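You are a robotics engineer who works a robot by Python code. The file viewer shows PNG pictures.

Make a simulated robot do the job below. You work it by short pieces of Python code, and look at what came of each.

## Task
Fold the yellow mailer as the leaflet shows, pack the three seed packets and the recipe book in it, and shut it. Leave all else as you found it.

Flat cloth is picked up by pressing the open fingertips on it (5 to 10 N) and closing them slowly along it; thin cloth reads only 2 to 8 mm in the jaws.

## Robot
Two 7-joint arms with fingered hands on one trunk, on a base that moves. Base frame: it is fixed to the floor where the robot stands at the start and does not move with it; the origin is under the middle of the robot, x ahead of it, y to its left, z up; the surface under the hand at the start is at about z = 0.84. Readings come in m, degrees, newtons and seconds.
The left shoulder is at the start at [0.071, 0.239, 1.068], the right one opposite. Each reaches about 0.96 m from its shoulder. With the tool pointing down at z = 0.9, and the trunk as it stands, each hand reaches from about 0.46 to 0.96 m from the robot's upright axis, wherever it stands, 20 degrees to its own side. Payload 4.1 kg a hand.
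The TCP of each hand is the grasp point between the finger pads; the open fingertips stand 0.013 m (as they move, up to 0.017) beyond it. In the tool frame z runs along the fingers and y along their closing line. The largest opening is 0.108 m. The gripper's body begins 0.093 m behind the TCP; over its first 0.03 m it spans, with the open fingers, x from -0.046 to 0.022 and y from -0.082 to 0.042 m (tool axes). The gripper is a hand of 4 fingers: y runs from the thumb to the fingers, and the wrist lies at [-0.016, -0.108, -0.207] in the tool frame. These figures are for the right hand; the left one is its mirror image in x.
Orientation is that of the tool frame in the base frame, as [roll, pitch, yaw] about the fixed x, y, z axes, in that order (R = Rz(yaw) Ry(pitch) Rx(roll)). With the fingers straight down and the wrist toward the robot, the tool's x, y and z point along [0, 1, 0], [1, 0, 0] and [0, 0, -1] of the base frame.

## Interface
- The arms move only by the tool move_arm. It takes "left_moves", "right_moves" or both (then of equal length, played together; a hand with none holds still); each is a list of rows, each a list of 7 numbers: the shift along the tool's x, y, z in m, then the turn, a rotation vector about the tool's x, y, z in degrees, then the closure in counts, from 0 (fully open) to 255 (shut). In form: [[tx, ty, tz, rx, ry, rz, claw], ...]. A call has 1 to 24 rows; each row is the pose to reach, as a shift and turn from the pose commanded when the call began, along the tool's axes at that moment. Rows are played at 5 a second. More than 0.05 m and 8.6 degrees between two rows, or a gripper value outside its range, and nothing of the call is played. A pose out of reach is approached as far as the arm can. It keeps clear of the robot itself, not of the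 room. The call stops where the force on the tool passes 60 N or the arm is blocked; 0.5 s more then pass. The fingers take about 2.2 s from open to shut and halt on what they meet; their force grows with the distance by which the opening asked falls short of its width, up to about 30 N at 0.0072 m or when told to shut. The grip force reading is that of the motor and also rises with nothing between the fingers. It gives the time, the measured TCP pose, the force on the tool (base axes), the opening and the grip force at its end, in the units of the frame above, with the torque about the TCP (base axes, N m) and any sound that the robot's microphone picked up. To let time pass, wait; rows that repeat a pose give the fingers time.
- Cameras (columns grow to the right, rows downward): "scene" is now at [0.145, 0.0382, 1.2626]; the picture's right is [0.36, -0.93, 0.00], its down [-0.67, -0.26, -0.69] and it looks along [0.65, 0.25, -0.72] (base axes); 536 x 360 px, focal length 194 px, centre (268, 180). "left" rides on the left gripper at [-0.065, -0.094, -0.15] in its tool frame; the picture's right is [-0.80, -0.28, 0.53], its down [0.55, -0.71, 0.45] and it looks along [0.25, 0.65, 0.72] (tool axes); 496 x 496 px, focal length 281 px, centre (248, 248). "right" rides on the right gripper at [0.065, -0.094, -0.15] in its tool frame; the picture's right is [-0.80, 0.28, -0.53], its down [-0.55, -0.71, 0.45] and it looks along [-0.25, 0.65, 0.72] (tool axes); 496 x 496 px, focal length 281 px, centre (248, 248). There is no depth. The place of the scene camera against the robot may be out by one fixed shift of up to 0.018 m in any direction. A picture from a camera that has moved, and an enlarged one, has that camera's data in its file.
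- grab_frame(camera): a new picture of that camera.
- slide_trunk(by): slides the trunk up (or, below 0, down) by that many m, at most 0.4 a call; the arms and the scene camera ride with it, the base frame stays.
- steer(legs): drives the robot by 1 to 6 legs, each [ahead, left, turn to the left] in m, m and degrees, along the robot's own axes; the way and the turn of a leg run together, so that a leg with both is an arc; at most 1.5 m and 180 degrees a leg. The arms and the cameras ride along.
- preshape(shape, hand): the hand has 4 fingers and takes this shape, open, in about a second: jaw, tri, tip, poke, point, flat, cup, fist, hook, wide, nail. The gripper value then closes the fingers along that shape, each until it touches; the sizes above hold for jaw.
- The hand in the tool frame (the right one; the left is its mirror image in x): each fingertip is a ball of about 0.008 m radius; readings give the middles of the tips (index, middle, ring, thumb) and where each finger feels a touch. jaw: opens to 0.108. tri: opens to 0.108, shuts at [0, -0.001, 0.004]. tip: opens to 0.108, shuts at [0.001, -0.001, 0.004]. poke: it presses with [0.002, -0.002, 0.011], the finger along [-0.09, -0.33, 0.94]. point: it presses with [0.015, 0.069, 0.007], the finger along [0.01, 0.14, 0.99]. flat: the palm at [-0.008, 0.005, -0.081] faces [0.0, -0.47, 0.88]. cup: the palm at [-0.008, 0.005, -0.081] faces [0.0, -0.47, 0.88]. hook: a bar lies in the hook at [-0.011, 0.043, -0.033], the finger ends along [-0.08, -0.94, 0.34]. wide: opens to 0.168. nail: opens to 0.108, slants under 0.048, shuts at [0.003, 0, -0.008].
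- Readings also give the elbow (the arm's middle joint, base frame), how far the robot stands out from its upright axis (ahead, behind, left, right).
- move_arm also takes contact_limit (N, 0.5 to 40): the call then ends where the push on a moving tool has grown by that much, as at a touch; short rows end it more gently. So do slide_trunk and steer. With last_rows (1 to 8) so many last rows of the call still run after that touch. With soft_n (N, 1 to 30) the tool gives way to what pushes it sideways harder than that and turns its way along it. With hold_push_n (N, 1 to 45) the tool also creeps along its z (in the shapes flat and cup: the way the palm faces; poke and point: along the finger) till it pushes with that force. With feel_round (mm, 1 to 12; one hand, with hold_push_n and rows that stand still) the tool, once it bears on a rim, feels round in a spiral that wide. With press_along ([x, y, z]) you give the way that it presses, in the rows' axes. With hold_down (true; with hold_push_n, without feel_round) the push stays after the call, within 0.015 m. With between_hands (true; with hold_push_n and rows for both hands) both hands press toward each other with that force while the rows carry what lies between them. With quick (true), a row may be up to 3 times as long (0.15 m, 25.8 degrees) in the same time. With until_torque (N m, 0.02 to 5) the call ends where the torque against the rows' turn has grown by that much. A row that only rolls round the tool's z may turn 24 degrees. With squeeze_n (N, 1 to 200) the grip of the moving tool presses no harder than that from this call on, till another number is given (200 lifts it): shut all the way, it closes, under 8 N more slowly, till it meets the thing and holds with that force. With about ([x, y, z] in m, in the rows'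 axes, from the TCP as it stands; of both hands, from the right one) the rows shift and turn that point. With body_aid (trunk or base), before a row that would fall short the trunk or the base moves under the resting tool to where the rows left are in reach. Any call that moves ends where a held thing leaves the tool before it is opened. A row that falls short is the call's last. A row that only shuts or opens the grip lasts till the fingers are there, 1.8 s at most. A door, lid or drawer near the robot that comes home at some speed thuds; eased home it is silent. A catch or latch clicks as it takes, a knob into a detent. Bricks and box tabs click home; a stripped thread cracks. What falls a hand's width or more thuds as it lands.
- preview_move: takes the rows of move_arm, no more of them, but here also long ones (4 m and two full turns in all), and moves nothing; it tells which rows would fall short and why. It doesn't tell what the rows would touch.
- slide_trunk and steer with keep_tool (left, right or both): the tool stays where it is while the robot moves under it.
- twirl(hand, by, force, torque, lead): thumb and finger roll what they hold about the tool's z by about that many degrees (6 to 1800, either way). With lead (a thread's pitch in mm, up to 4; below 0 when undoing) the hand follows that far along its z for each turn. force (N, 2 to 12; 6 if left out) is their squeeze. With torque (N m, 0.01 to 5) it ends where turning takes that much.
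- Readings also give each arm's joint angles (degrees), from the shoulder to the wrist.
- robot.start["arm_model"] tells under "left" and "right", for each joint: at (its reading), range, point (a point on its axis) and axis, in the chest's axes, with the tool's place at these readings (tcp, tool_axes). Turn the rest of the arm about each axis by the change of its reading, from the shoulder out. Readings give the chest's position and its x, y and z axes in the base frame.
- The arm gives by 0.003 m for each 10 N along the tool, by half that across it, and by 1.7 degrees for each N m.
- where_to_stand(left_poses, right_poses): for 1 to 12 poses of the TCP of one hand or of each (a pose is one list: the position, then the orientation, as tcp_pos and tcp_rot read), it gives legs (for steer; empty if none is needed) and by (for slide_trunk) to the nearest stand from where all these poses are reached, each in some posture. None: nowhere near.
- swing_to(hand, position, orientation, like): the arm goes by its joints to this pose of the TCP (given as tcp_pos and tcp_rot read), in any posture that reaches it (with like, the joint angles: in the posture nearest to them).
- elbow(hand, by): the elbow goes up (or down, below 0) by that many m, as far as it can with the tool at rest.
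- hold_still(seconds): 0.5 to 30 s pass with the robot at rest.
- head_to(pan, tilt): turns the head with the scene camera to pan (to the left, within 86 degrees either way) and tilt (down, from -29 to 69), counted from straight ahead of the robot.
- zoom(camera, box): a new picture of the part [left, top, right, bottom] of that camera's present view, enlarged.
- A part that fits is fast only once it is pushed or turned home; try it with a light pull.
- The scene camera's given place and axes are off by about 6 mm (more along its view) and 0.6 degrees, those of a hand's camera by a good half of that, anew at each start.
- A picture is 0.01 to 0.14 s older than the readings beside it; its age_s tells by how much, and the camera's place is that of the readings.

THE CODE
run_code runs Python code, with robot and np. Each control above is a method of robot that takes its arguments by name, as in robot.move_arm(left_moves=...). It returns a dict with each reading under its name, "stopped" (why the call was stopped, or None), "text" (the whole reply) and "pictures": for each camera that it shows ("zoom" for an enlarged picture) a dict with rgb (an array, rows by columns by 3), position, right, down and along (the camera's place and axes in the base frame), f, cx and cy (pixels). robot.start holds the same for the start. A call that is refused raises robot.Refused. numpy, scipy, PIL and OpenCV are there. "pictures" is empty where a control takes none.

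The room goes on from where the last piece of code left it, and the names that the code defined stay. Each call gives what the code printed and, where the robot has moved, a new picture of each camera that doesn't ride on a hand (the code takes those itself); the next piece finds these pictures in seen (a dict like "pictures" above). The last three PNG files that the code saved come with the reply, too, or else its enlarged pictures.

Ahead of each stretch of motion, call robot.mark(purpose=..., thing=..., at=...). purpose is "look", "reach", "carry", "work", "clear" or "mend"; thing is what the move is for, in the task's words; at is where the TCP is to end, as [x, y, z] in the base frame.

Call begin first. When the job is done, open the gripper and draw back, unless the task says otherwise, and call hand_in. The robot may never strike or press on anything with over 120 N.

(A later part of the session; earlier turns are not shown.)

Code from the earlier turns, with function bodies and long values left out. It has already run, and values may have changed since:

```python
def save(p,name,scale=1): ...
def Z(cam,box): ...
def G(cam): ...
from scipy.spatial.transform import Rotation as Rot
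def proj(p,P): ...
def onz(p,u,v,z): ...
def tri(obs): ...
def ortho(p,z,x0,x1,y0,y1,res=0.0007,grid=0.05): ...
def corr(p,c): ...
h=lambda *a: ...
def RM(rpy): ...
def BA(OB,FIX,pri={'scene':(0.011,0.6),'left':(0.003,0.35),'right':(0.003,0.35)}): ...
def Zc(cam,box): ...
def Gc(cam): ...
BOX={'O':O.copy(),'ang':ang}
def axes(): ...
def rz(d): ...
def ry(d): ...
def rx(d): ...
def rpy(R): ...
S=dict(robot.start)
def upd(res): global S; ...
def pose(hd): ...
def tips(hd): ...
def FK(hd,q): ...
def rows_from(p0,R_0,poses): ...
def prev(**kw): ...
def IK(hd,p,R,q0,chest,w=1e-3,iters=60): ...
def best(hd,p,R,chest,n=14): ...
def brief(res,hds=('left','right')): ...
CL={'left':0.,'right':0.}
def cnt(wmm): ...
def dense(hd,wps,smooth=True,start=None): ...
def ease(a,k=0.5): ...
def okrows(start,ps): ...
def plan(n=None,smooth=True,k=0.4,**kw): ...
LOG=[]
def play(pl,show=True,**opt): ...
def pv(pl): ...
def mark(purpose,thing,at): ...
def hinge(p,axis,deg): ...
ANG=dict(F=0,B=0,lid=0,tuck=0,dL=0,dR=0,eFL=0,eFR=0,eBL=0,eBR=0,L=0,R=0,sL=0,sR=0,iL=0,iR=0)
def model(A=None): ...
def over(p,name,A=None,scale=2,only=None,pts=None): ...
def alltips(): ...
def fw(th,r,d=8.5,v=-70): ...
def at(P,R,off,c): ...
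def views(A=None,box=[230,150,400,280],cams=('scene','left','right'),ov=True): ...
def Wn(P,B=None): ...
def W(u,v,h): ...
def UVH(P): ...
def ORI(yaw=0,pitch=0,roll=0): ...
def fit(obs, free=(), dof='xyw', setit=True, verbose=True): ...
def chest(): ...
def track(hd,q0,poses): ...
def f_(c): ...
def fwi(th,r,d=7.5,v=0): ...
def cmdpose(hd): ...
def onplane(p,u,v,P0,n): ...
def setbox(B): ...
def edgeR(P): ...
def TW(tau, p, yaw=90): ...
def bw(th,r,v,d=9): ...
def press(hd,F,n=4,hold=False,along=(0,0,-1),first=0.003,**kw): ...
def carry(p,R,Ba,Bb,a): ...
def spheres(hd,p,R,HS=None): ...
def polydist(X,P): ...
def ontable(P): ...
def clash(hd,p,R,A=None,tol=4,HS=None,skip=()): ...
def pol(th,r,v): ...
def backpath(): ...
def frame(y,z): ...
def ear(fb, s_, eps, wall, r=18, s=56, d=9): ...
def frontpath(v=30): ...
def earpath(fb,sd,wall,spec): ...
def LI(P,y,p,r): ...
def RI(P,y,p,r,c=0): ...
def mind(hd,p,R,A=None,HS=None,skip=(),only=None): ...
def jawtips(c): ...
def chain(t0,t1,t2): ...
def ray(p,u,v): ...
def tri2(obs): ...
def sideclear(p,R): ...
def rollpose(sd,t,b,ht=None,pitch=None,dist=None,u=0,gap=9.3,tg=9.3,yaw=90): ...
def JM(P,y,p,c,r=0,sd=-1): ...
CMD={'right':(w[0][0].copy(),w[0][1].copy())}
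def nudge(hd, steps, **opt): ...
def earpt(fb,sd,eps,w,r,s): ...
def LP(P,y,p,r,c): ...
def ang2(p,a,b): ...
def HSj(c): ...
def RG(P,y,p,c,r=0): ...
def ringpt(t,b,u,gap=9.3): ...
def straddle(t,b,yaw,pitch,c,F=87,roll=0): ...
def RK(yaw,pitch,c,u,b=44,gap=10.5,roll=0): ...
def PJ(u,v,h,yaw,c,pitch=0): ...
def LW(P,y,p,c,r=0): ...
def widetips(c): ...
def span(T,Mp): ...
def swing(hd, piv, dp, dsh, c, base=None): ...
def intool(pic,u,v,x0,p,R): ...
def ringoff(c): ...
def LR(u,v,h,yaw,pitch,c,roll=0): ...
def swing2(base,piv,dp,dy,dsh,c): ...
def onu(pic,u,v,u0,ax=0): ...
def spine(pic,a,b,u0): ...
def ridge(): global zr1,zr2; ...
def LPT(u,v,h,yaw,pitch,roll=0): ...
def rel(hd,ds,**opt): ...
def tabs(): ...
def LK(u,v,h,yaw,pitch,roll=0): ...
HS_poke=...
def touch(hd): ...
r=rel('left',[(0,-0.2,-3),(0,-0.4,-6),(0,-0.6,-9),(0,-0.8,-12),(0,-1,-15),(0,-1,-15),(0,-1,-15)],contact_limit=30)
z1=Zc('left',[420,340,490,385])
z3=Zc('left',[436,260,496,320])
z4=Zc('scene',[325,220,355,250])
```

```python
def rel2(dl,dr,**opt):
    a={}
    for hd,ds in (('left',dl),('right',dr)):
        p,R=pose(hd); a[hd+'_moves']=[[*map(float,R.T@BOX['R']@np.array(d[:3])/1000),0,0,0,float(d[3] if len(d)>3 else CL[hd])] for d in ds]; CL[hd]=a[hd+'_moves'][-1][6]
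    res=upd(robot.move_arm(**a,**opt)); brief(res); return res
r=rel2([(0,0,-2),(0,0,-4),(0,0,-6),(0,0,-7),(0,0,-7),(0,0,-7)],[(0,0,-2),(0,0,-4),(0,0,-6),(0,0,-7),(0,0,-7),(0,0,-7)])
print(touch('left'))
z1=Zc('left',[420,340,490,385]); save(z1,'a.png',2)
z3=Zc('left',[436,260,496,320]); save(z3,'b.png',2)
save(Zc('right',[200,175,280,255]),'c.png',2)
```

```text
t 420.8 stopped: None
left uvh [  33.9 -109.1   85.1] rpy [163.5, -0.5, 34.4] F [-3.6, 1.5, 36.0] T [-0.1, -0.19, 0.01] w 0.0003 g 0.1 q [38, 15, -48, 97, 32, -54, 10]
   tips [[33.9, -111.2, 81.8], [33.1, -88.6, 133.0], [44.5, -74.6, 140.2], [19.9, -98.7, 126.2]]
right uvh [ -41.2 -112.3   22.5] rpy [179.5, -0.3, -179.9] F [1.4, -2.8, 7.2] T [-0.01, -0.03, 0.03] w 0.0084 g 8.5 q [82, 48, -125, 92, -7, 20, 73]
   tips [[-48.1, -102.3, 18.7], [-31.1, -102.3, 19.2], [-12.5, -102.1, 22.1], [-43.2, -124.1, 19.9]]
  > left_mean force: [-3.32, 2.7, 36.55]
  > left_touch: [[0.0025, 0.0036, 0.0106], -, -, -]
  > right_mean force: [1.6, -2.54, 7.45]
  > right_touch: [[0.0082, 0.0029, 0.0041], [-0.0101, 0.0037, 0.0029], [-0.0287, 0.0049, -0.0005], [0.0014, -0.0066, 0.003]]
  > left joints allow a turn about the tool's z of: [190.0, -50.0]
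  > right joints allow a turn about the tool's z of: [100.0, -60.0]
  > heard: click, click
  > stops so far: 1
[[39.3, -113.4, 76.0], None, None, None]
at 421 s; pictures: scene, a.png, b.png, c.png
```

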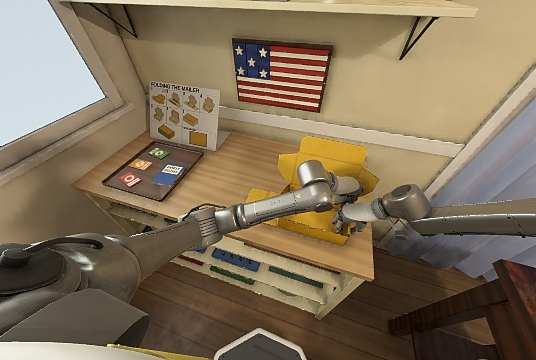

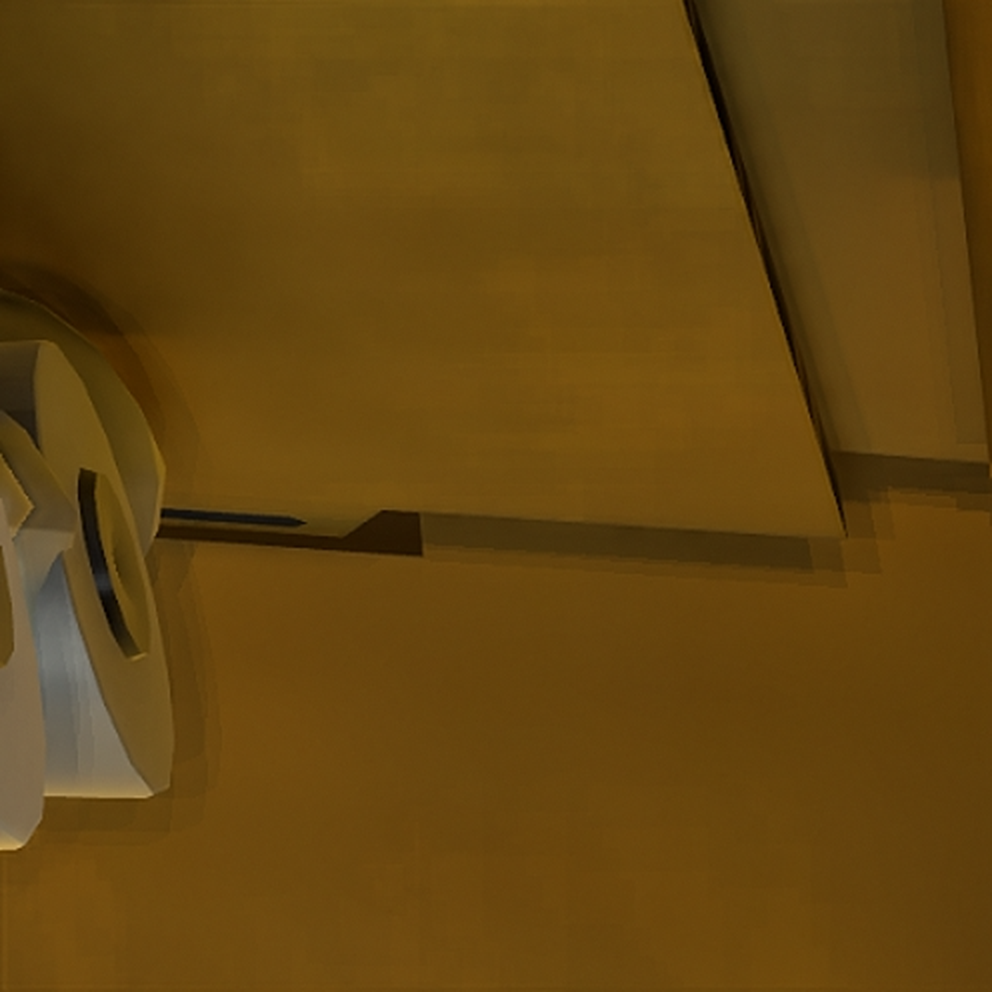

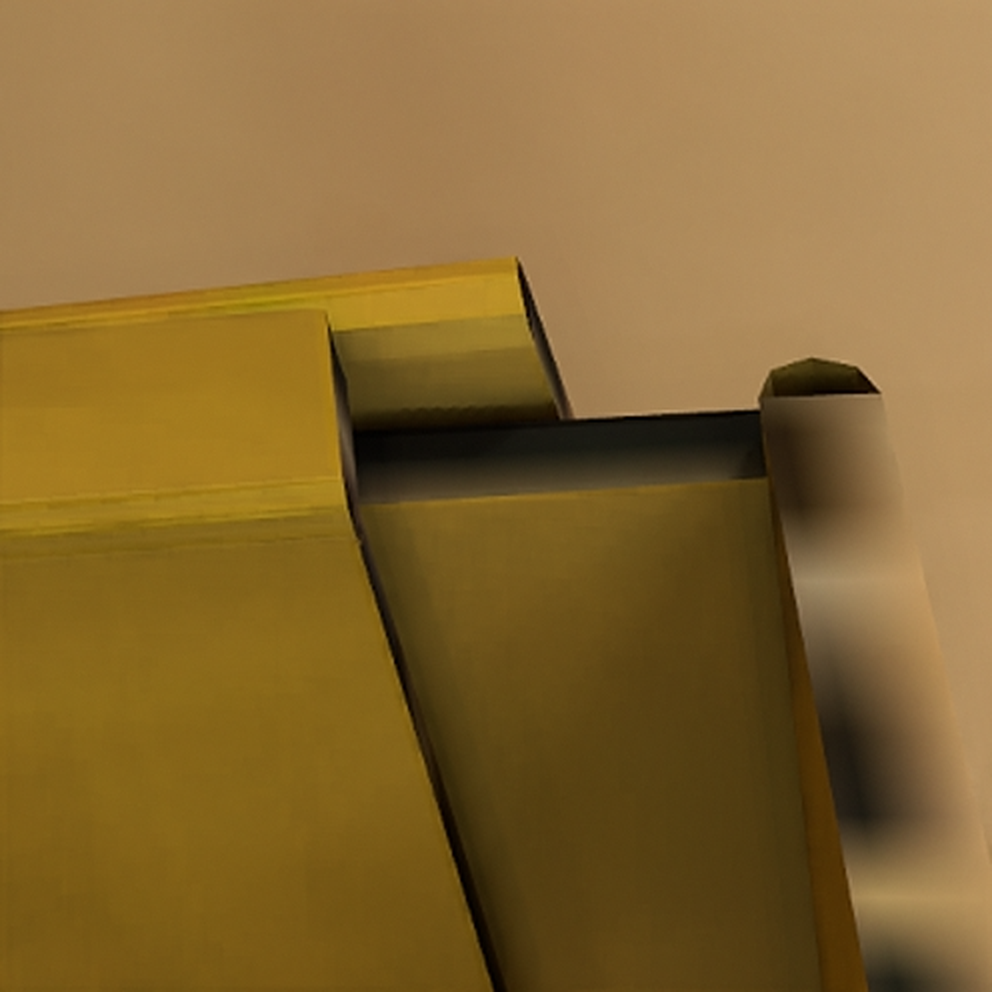

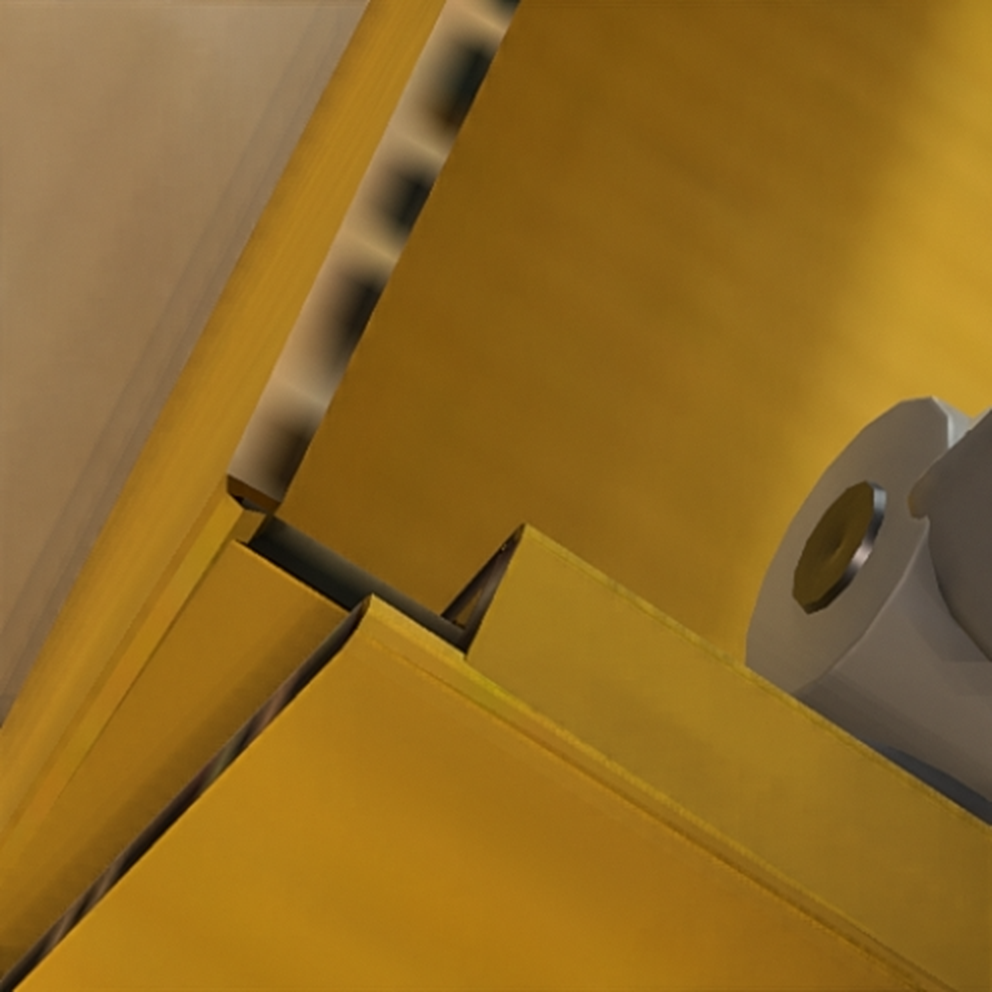

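```python
ANG.update(sR=78,iR=102,F=86,B=86)
def LT(u,v,h,pitch,c,yaw=-90): return at(W(u,v,h),ORI(yaw,pitch,0),jawtips(c)[1]*np.array([-1,1,1]),c)
def RT(u,v,h,pitch,c,yaw=90): return at(W(u,v,h),ORI(yaw,pitch,0),jawtips(c)[1],c)
def ang_of(M):
    return M/0.0028 if M<0.081 else 29+(M-0.081)/0.00082
def M_of(t): return 0.0028*t if t<29 else 0.081+0.00082*(t-29)
def shape1(t0,b):
    t1=t2=0
    for _ in range(30):
        F=M_of(t0)/((b+7*np.cos(np.radians(t2))+76*np.cos(np.radians(t1+t2)))/1000)
        t2=0.5*t2+0.5*ang_of(F*b/1000); t1=0.5*t1+0.5*ang_of(F*(b+7*np.cos(np.radians(t2)))/1000)
    return t0,t1,t2
def under(t,b,gap=8.8):
    H0,H1,H2,e,n=chain(*t); F=H2+b*e+gap*n; return 118+F[0],F[1]
def hh(a,b): return min((round(np.linalg.norm(x[1]-y_[1])-x[2]-y_[2]),x[0],y_[0]) for x in a for y_ in b)
for vf in (125.5,110,100):
  Rp=RT(-2.5,vf-116,7.5,17,0); R_=spheres('right',*Rp[:2],HSj(0))
  print('R fingers v',vf,[ (n,np.round(x).astype(int).tolist()) for n,x,_ in R_ if n in('ixtip','rgtip','ixPIP','ixMCP','palm1')])
  for t0,b,pt,c in ((30,60,35,190),(50,58,22,190),(65,55,12,200),(78,52,2,205),(88,50,-6,205)):
    t=shape1(t0,b); v,h=under(t,b); Lp=LT(-45,v,h,pt,c); A_=dict(L=t[0],sL=t[1],iL=t[2])
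    print('  ',np.round(t),round(v),round(h),hh(spheres('left',*Lp[:2],HSj(c)),R_),mind('right',*Rp[:2],A_,HSj(0),only=('L','sL','iL')),mind('left',*Lp[:2],A_,HSj(c),only=('L','sL','iL','dL'),skip=('thtip',)))
print(prev(left=[LK(30,-100,130,-60,15),LK(0,100,140,-75,20),LT(-45,310,80,35,0),LT(-45,292,7,40,150),LT(-45,262,8,40,150),LT(-45,180,130,22,190),LT(-45,95,125,-6,205)]))
print(prev(right=[RT(-40,-150,110,0,0),RT(-2.5,36,80,17,0),RT(-2.5,36,12,17,0),RT(-2.5,-10,7.5,17,0)]))
```

```text
R fingers v 125.5 [('ixtip', [-18, 126, 42]), ('rgtip', [19, 125, 46]), ('ixPIP', [-16, 99, 80]), ('ixMCP', [-13, 68, 117]), ('palm1', [-9, 40, 134])]
   [30. 15. 13.] 228 88 (80, 'mdtip', 'ixDIP') (np.float64(25.32679183364648), 'ixtip/L') (np.float64(4.8942578048554335), 'thIP/iL')
   [50. 18. 16.] 185 120 (58, 'mdtip', 'ixPIP') (np.float64(13.652096311279397), 'ixtip/L') (np.float64(7.815451180003489), 'thIP/iL')
   [65. 20. 18.] 147 130 (31, 'rgtip', 'ixMCP') (np.float64(3.1712325419307685), 'ixtip/L') (np.float64(10.586581128264186), 'thIP/iL')
   [78. 22. 19.] 115 130 (3, 'rgtip', 'ixMCP') (np.float64(-6.500061530501547), 'ixtip/L') (np.float64(11.899718488173882), 'mdDIP/iL')
   [88. 24. 21.] 91 124 (-17, 'rgDIP', 'palm1') (np.float64(-4.624277032451309), 'ixDIP/L') (np.float64(9.697575963669806), 'mdDIP/iL')
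R fingers v 110 [('ixtip', [-18, 111, 42]), ('rgtip', [19, 110, 46]), ('ixPIP', [-16, 84, 80]), ('ixMCP', [-13, 52, 117]), ('palm1', [-9, 24, 134])]
   [30. 15. 13.] 228 88 (93, 'mdtip', 'ixDIP') (np.float64(33.076791833646475), 'ixtip/L') (np.float64(4.8942578048554335), 'thIP/iL')
   [50. 18. 16.] 185 120 (68, 'mdtip', 'ixPIP') (np.float64(25.525785179623554), 'ixtip/L') (np.float64(7.815451180003489), 'thIP/iL')
   [65. 20. 18.] 147 130 (45, 'rgtip', 'ixMCP') (np.float64(17.219003240998845), 'ixtip/L') (np.float64(10.586581128264186), 'thIP/iL')
   [78. 22. 19.] 115 130 (13, 'rgtip', 'ixMCP') (np.float64(8.66122628087244), 'ixtip/L') (np.float64(11.899718488173882), 'mdDIP/iL')
   [88. 24. 21.] 91 124 (-10, 'rgtip', 'ixMCP') (np.float64(1.507374398062801), 'ixtip/L') (np.float64(9.697575963669806), 'mdDIP/iL')
R fingers v 100 [('ixtip', [-18, 101, 42]), ('rgtip', [19, 100, 46]), ('ixPIP', [-16, 74, 80]), ('ixMCP', [-13, 42, 117]), ('palm1', [-9, 14, 134])]
   [30. 15. 13.] 228 88 (101, 'mdtip', 'ixDIP') (np.float64(38.076791833646475), 'ixtip/L') (np.float64(4.8942578048554335), 'thIP/iL')
   [50. 18. 16.] 185 120 (76, 'mdtip', 'ixPIP') (np.float64(33.186229610813335), 'ixtip/L') (np.float64(7.815451180003489), 'thIP/iL')
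   [65. 20. 18.] 147 130 (54, 'mdtip', 'ixPIP') (np.float64(26.282081111365343), 'ixtip/L') (np.float64(10.586581128264186), 'thIP/iL')
   [78. 22. 19.] 115 130 (22, 'rgtip', 'ixMCP') (np.float64(18.442702288210494), 'ixtip/L') (np.float64(11.899718488173882), 'mdDIP/iL')
   [88. 24. 21.] 91 124 (-4, 'rgtip', 'ixMCP') (np.float64(11.501282668253758), 'ixtip/L') (np.float64(9.697575963669806), 'mdDIP/iL')
every row is in reach
left fingertips at the last pose, as now bent (base frame): [[0.538, 0.071, 0.947], [0.551, 0.07, 1.002], [0.568, 0.075, 1.011], [0.535, 0.07, 0.996]]
right hand would fall short: row 2, 3, 4 (row 2: the arm would meet the other arm; short by 0.153 m and 14.0 degrees; the last pose is in reach with the trunk moved by -0.3 m; with body_aid the robot looks for a place from which the rows are in reach)
right fingertips at the last pose, as now bent (base frame): [[0.569, 0.057, 0.863], [0.587, 0.059, 0.864], [0.605, 0.062, 0.868], [0.578, 0.037, 0.858]]
at 421 s; pictures: scene
```

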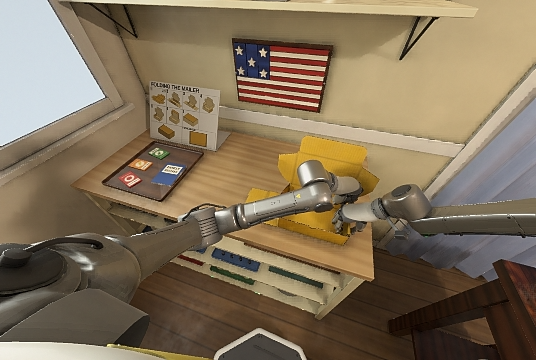

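```python
mark('clear','top of the right inner wall',LK(30,-100,115,-60,15)[0])
r=rel2([(0,0,12),(0,1,26),(-1,5,42)],[(0,0,2),(0,0,4),(0,0,5)],squeeze_n=20)
hovL=LT(-45,318,75,33,0)
w=[LK(15,-40,135,-64,16),LK(-15,120,145,-76,21),LK(-38,230,130,-86,29),(hovL[0],hovL[1],0)]
mark('reach','left side wall of the mailer',hovL[0])
pl=plan(left=w); pv(pl)
print([round(mind('left',p_,R_,HS=HS_poke)[0]) for p_,R_,_ in pl['left']])
r=play(pl); CMD['left']=hovL[:2]
r=upd(robot.preshape(shape='jaw',hand='left')); CL['left']=0
V=views(ANG,[200,125,400,275])
```

```text
t 422.6 stopped: None
left uvh [  35.1 -105.3  105.8] rpy [164.8, 0.0, 34.5] F [0.8, -0.5, 0.2] T [0.0, -0.01, -0.01] w 0.0003 g 0.1 q [40, 16, -47, 101, 33, -59, 11]
   tips [[35.0, -107.3, 102.4], [35.2, -85.5, 154.0], [46.7, -71.6, 161.2], [21.9, -95.6, 147.3]]
right uvh [ -39.3 -112.2   23.2] rpy [179.5, -0.6, -179.7] F [0.0, 0.2, -0.2] T [0.02, -0.03, 0.05] w 0.0068 g 19.7 q [83, 49, -126, 93, -7, 19, 73]
   tips [[-47.0, -101.7, 19.6], [-29.2, -102.8, 20.4], [-11.1, -102.3, 22.2], [-40.9, -122.1, 21.1]]
  > right_touch: [[0.0089, 0.0041, 0.0044], [-0.0087, 0.0057, 0.002], [-0.0261, 0.006, 0.0], [0.0008, -0.0045, 0.0027]]
  > left joints allow a turn about the tool's z of: [190.0, -60.0]
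  > right joints allow a turn about the tool's z of: [120.0, -50.0]
  > stops so far: 1
rows 11
every row is in reach
left fingertips at the last pose, as now bent (base frame): [[0.514, 0.261, 0.95], [0.523, 0.296, 0.993], [0.54, 0.305, 0.998], [0.508, 0.291, 0.987]]
[17, 26, 34, 43, 51, 59, 68, 77, 95, 114, 99]
t 426.1 stopped: None
left uvh [-52.4 267.7 109.2] rpy [146.9, -0.3, 4.7] F [-0.1, 1.1, -0.6] T [-0.03, -0.04, 0.0] w 0.0003 g 0.1 q [14, 55, -12, 104, 122, -69, -70]
   tips [[-53.5, 265.0, 106.5], [-42.8, 298.8, 149.8], [-25.9, 307.0, 154.8], [-59.3, 294.7, 144.1]]
  > right_touch: [[0.0089, 0.0047, 0.0031], [-0.0092, 0.0052, 0.0033], [-0.0271, 0.0046, 0.0008], [0.0005, -0.0056, 0.0032]]
  > left joints allow a turn about the tool's z of: [140.0, -50.0]
  > stops so far: 1
at 427 s; pictures: scene, a.png, b.png, c.png
```

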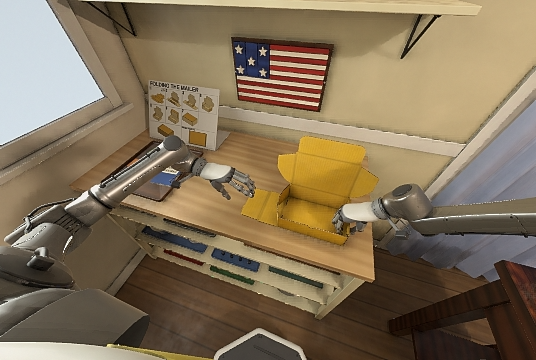

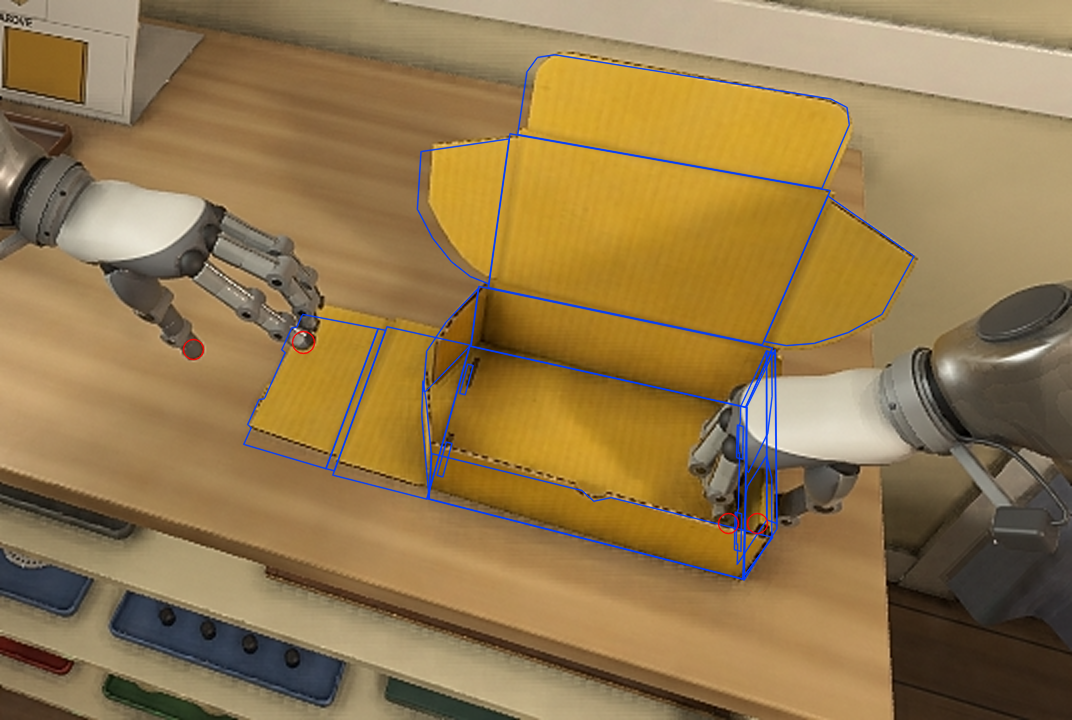

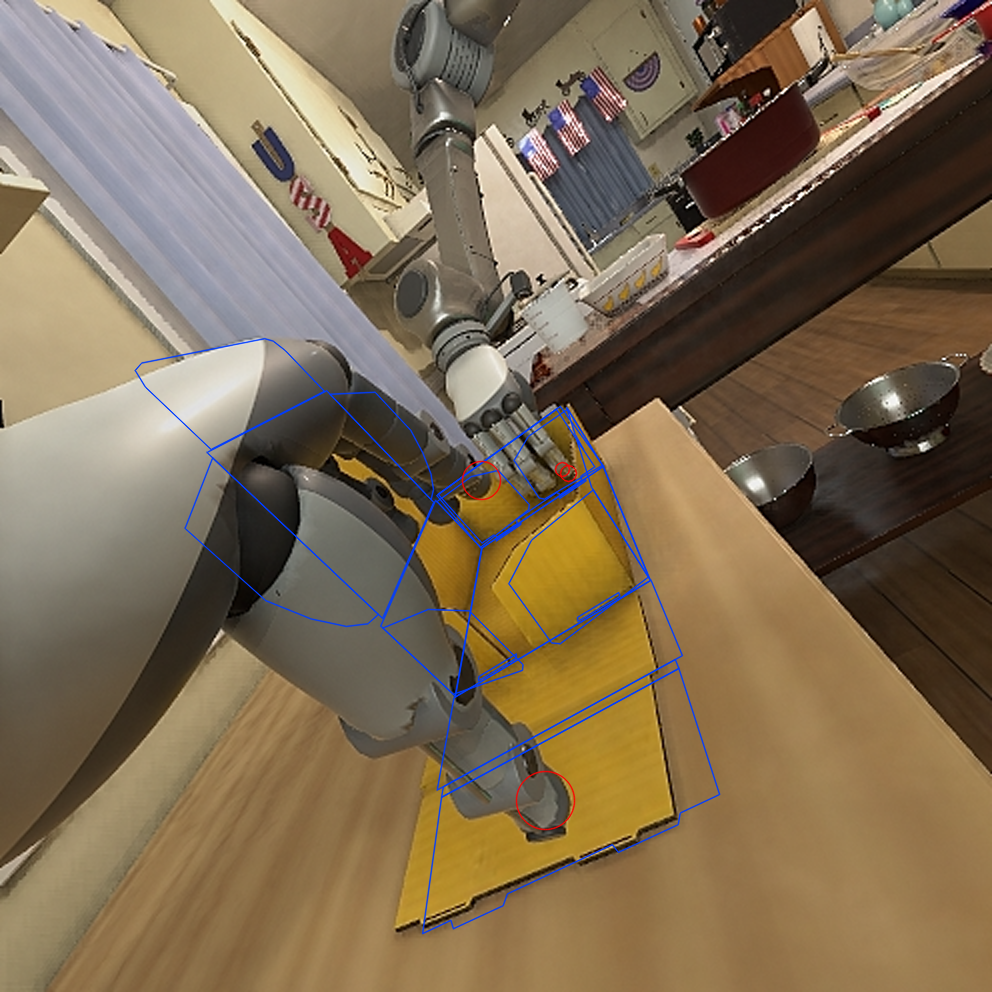

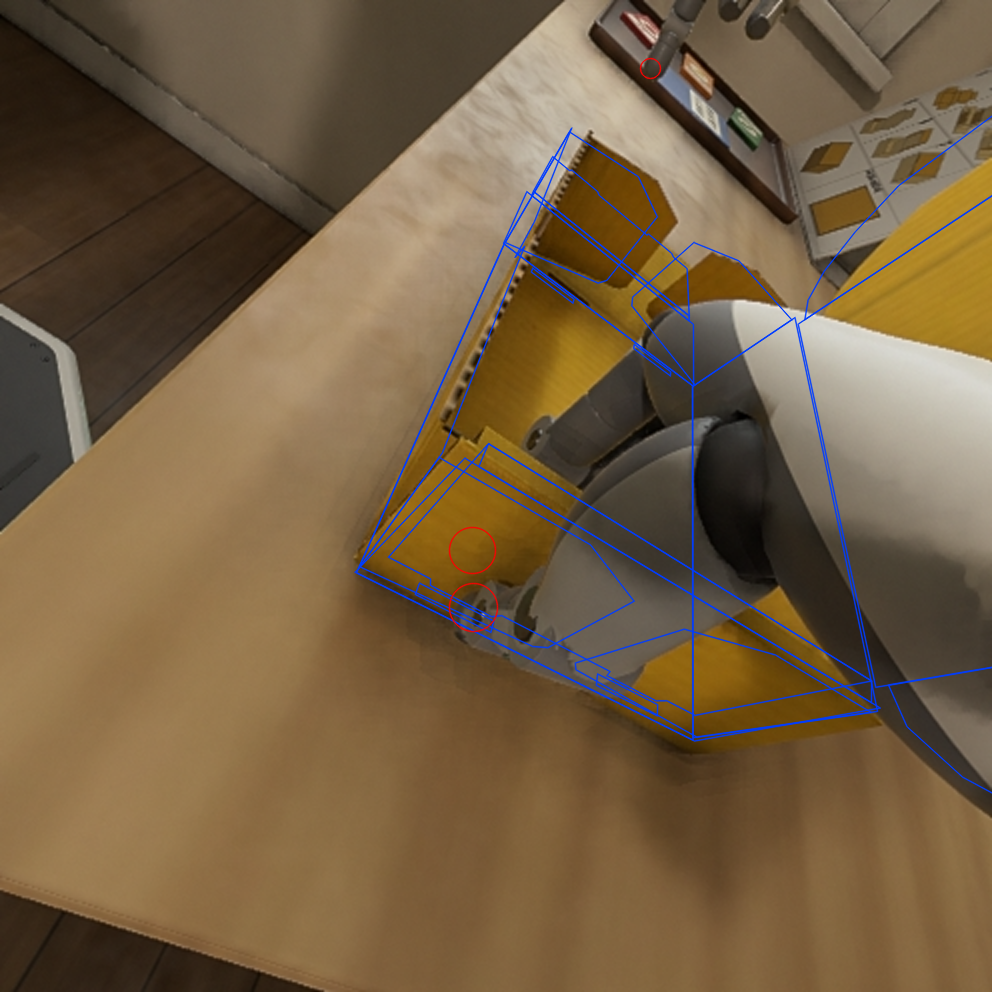

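```python
s=V['scene']
obs=[(s,248,427,'iL',1),(s,318,306,'iL',10),(s,432,144,'dL',5),(s,832,194,'lid',1),(s,915,259,'dR',5),(s,742,578,'base',0),(s,612,493,'F',2),(s,577,484,'F',4),(s,434,444,'F',5),(s,430,487,'base',3)]
fit(obs,free=('F','B','dR'),dof='xyw')
def tipabout(base,piv,deg,c,dsh=(0,0,0)):
    p,R=base; Q=Rot.from_rotvec(BOX['R'][:,0]*np.radians(deg)).as_matrix(); P=W(*piv)
    return (P+Q@(p-P)+BOX['R']@np.array(dsh)/1000,Q@R,c)
R0pose=pose('right')
tr=tipabout(R0pose,(0,-119.3,-2.5),13,255)
tl=LT(-42,292,9,40,150)
pl=plan(left=[LT(-44,303,40,37,90),tl],right=[tr],n=8); pv(pl)
q,e,el,m=IK('left',tl[0],tl[1],S['left_joint angles'],np.array(S['chest position'])); print(np.round(q),el,tl[0]+tl[1]@np.array([.016,-.108,-.207]))
mark('work','left side wall of the mailer',tl[0])
r=play(pl); CMD['left']=tl[:2]; CMD['right']=tr[:2]
V=views(ANG,[200,125,400,275])
```

```text
O [0.5965 0.0005 0.8415] rpy [0.     0.     2.6345] {'F': np.float64(84.8), 'B': np.float64(86.4), 'dR': np.float64(14.9)} res [2. 7. 2. 6. 5. 1. 3. 3. 2. 2.]
rows 8
every row is in reach
left fingertips at the last pose, as now bent (base frame): [[0.534, 0.222, 0.906], [0.551, 0.224, 0.906], [0.569, 0.228, 0.907], [0.544, 0.314, 0.833]]
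right fingertips at the last pose, as now bent (base frame): [[0.551, -0.111, 0.864], [0.57, -0.11, 0.865], [0.588, -0.109, 0.868], [0.559, -0.131, 0.861]]
[ 18.  45. -14.  81. 124. -79. -87.] [0.213  0.4965 1.0429] [0.5459 0.4849 0.9612]
t 429.1 stopped: None
left uvh [-45.9 270.5  31.6] rpy [140.1, 0.1, 2.5] F [0.3, -0.8, 0.4] T [0.05, -0.02, 0.03] w 0.0483 g 8.2 q [18, 46, -14, 82, 124, -79, -86]
   tips [[-54.9, 244.4, 48.0], [-36.2, 244.5, 48.0], [-17.4, 246.8, 51.9], [-43.2, 294.1, 9.3]]
right uvh [ -41.2 -118.    25.6] rpy [166.6, -1.0, -179.5] F [-0.1, -0.5, 0.1] T [-0.07, 0.04, -0.01] w 0.0079 g 20.2 q [70, 54, -112, 90, -3, 28, 61]
   tips [[-48.7, -106.0, 24.5], [-32.2, -107.4, 23.9], [-12.7, -108.6, 28.1], [-42.4, -126.9, 22.1]]
  > right_touch: [[0.009, 0.0054, 0.0035], [-0.0094, 0.0052, 0.0021], [-0.0281, 0.0041, -0.0004], [0.0003, -0.0037, 0.0029]]
  > left joints allow a turn about the tool's z of: [110.0, -60.0]
  > right joints allow a turn about the tool's z of: [180.0, -270.0]
  > stops so far: 1
at 429 s; pictures: scene, a.png, b.png, c.png
```

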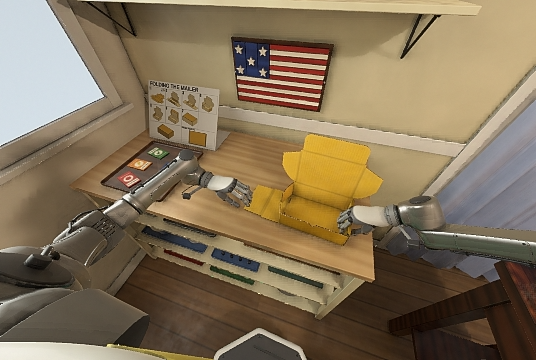

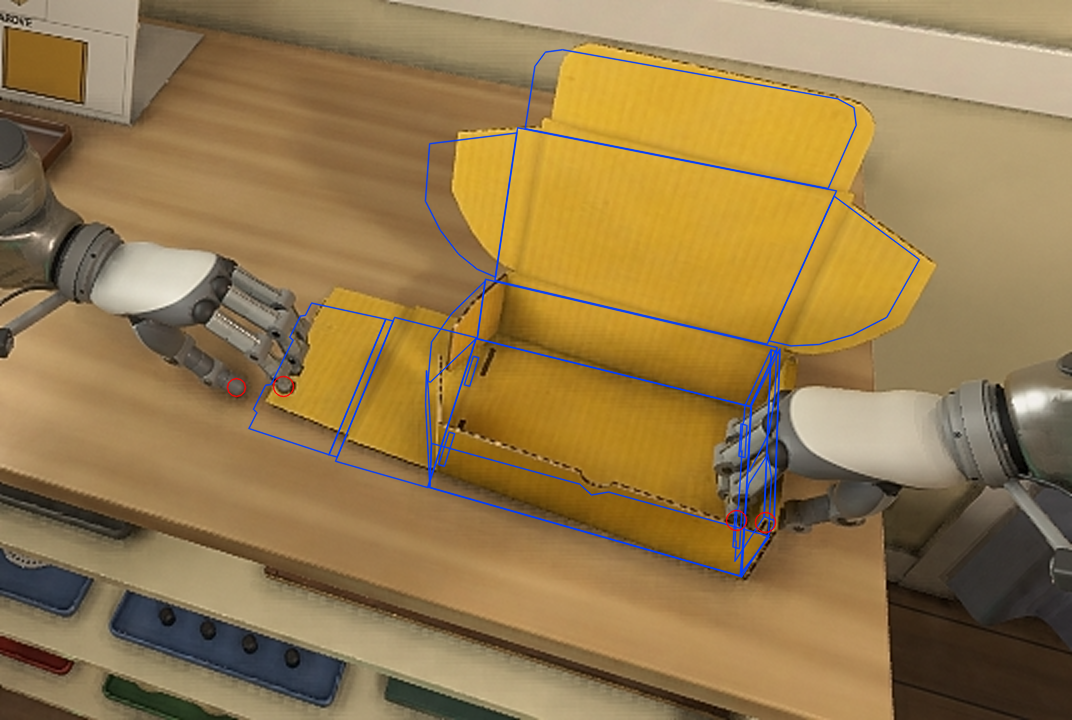

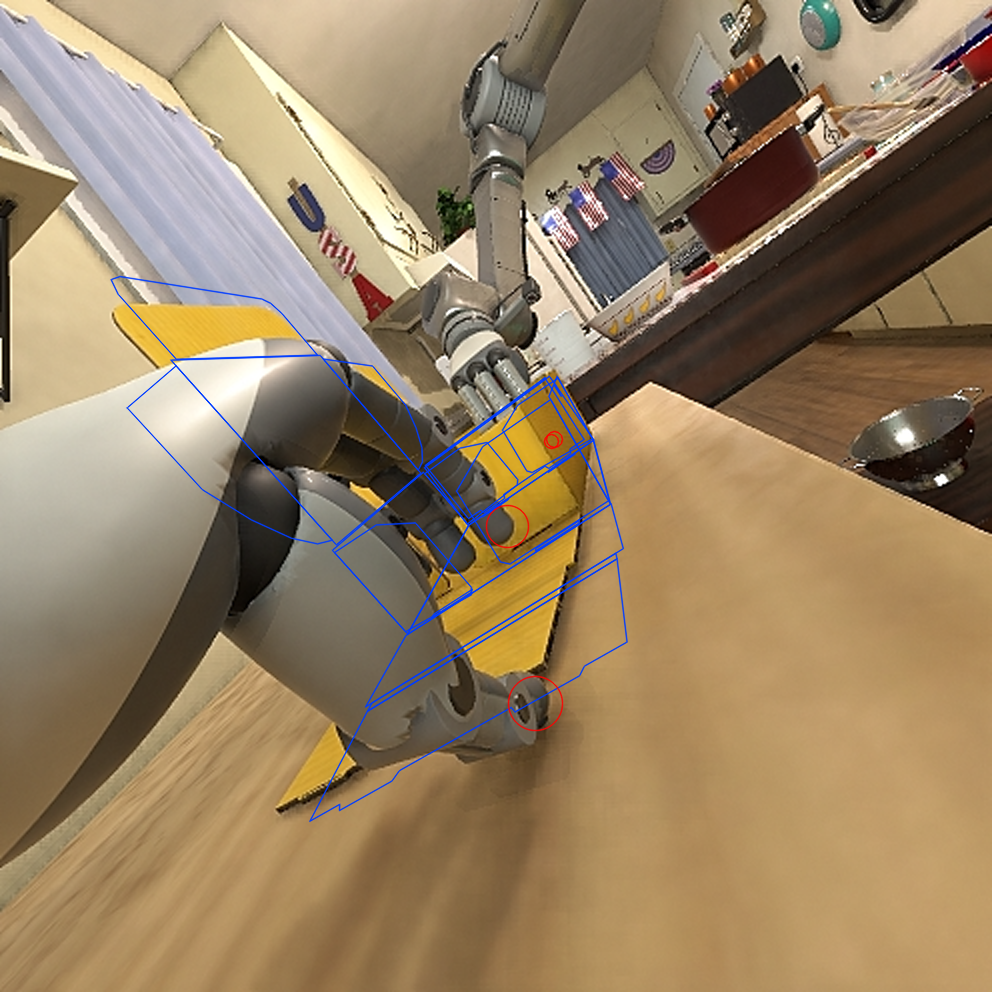

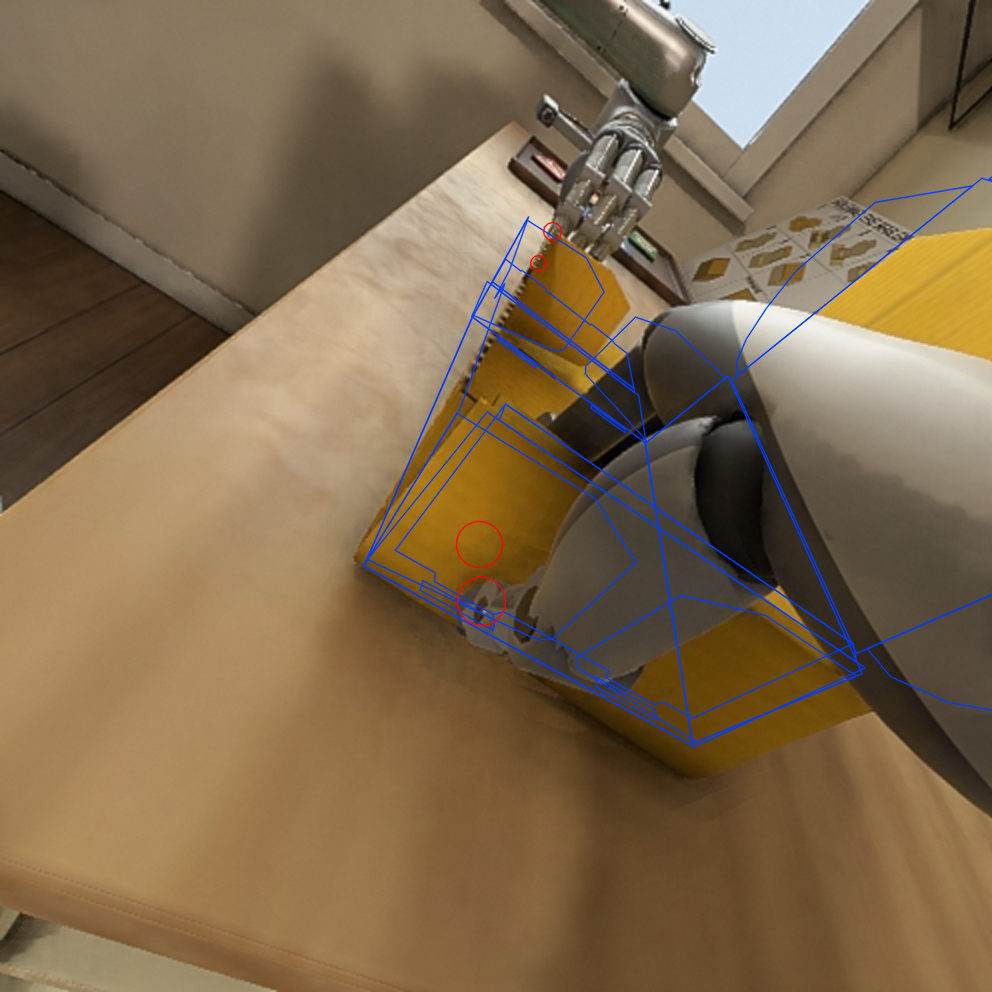

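```python
s=V['scene']; l=V['left']
obs=[(s,264,400,'iL',1),(s,336,289,'iL',10),(s,459,132,'dL',5),(s,852,198,'lid',1),(s,935,265,'dR',5),(s,744,578,'base',0),(s,612,484,'F',2),(s,580,472,'F',4),(s,443,426,'F',5),(s,432,469,'base',3),(l,277,810,'iL',10),(l,545,668,'iL',1)]
Bt,At=fit(obs,free=('L',),dof='xyzwrp',setit=False)
M=model(At)
for n,i in (('iL',1),('iL',3),('iL',4),('iL',10),('base',3),('base',2),('base',0),('base',1)): print(n,i,np.round(UVH(Wn(M[n][i],Bt)),1))
for a,b in (((264,400),(545,668)),((336,289),(277,810))): print(np.round(UVH(np.array(tri2(s,*a,l,*b))[:3]),1) if False else '')
save(Zc('left',[200,250,340,390]),'a.png',2)
```

```text
O [ 0.603  -0.0069  0.8396] rpy [-0.6383  1.5828 -1.9448] {'L': np.float64(3.1)} res [2. 5. 4. 4. 3. 2. 2. 3. 4. 4. 8. 2.]
iL 1 [-43.2 268.5   5.3]
iL 3 [-24.4 271.    4.9]
iL 4 [  1.5 268.9   4.2]
iL 10 [ 99.6 257.    1.3]
base 3 [-62.1 116.1  -1. ]
base 2 [ 93.3 103.7  -5.3]
base 0 [ -80.9 -119.1    1.6]
base 1 [  74.6 -131.6   -2.7]
at 429 s; pictures: a.png
```

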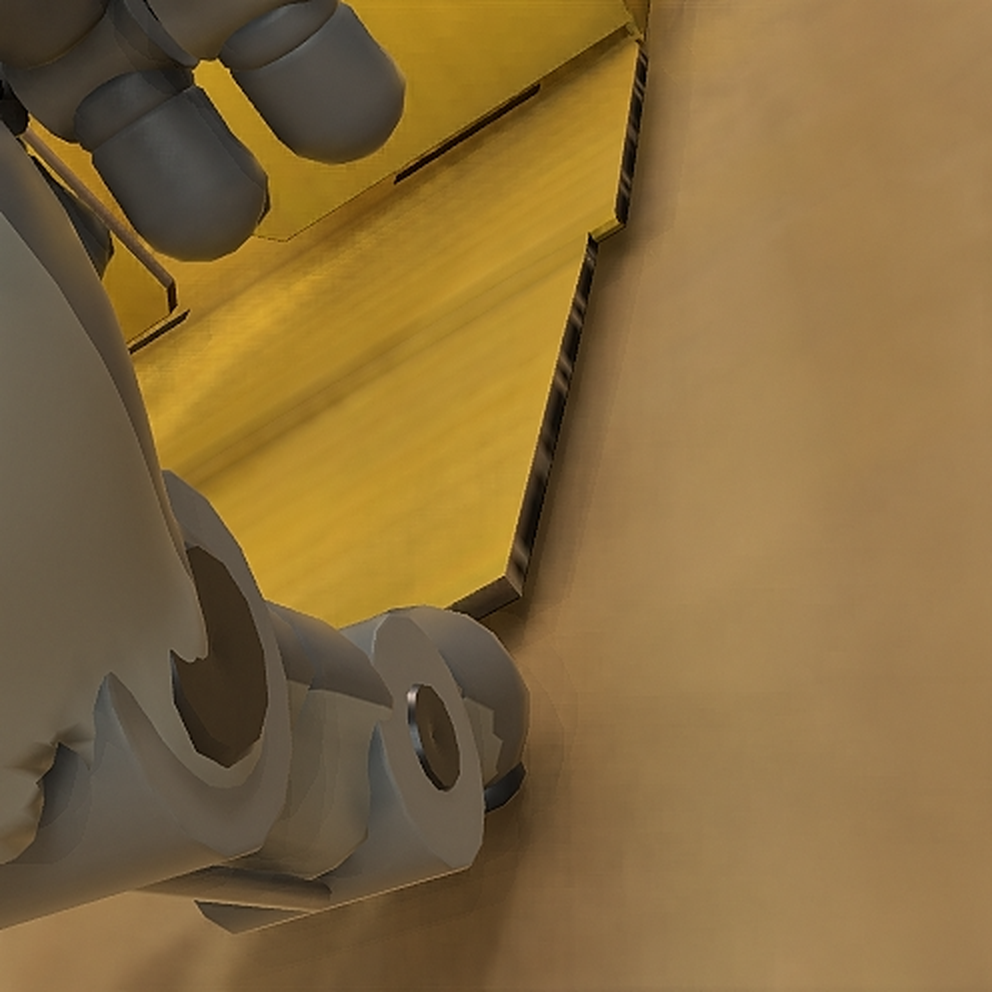

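```python
fit(obs[:10],free=('L',),dof='xyw'); ANG['L']=0
tr=tipabout(CMD['right'],(0,-119.3,-2.5),12,255,(0,2,0))
tl=LT(-42,290,8,40,150)
r=play(plan(left=[tl],right=[tr],n=5),squeeze_n=28); CMD['left']=tl[:2]; CMD['right']=tr[:2]
print(touch('right'))
V=views(ANG,[200,125,400,275])
```

```text
O [ 0.6049 -0.0054  0.8415] rpy [ 0.     0.    -1.487] {'L': np.float64(-0.4)} res [3. 3. 6. 5. 4. 2. 2. 3. 5. 3.]
t 430.7 stopped: None
left uvh [-43.9 268.9  31.1] rpy [139.9, -0.1, -1.5] F [-0.7, 0.3, 2.4] T [0.05, 0.0, 0.01] w 0.0433 g 0.0 q [25, 42, -16, 72, 123, -86, -89]
   tips [[-52.9, 242.8, 47.6], [-34.2, 242.9, 47.6], [-15.4, 245.3, 51.6], [-42.4, 289.5, 10.5]]
right uvh [ -41.1 -120.1   23.2] rpy [155.1, -0.5, -179.3] F [0.5, 0.7, 0.1] T [-0.24, 0.05, -0.02] w 0.007 g 28.5 q [60, 55, -103, 86, 2, 37, 51]
   tips [[-51.1, -109.1, 24.4], [-32.8, -108.8, 23.8], [-15.3, -108.6, 28.1], [-41.6, -128.2, 17.9]]
  > left_touch: [-, -, -, [-0.001, -0.0334, 0.0133]]
  > right_touch: [[0.0104, 0.0065, 0.0025], [-0.0089, 0.0067, 0.0009], [-0.0258, 0.0056, -0.0016], [0.0007, -0.0044, 0.0029]]
  > left joints allow a turn about the tool's z of: [100.0, -60.0]
  > right joints allow a turn about the tool's z of: [200.0, -260.0]
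  > stops so far: 1
[[-51.7, -113.6, 23.8], [-32.4, -113.4, 25.1], [-15.4, -114.8, 26.8], [-41.7, -122.9, 18.7]]
at 431 s; pictures: scene, a.png, b.png, c.png
```

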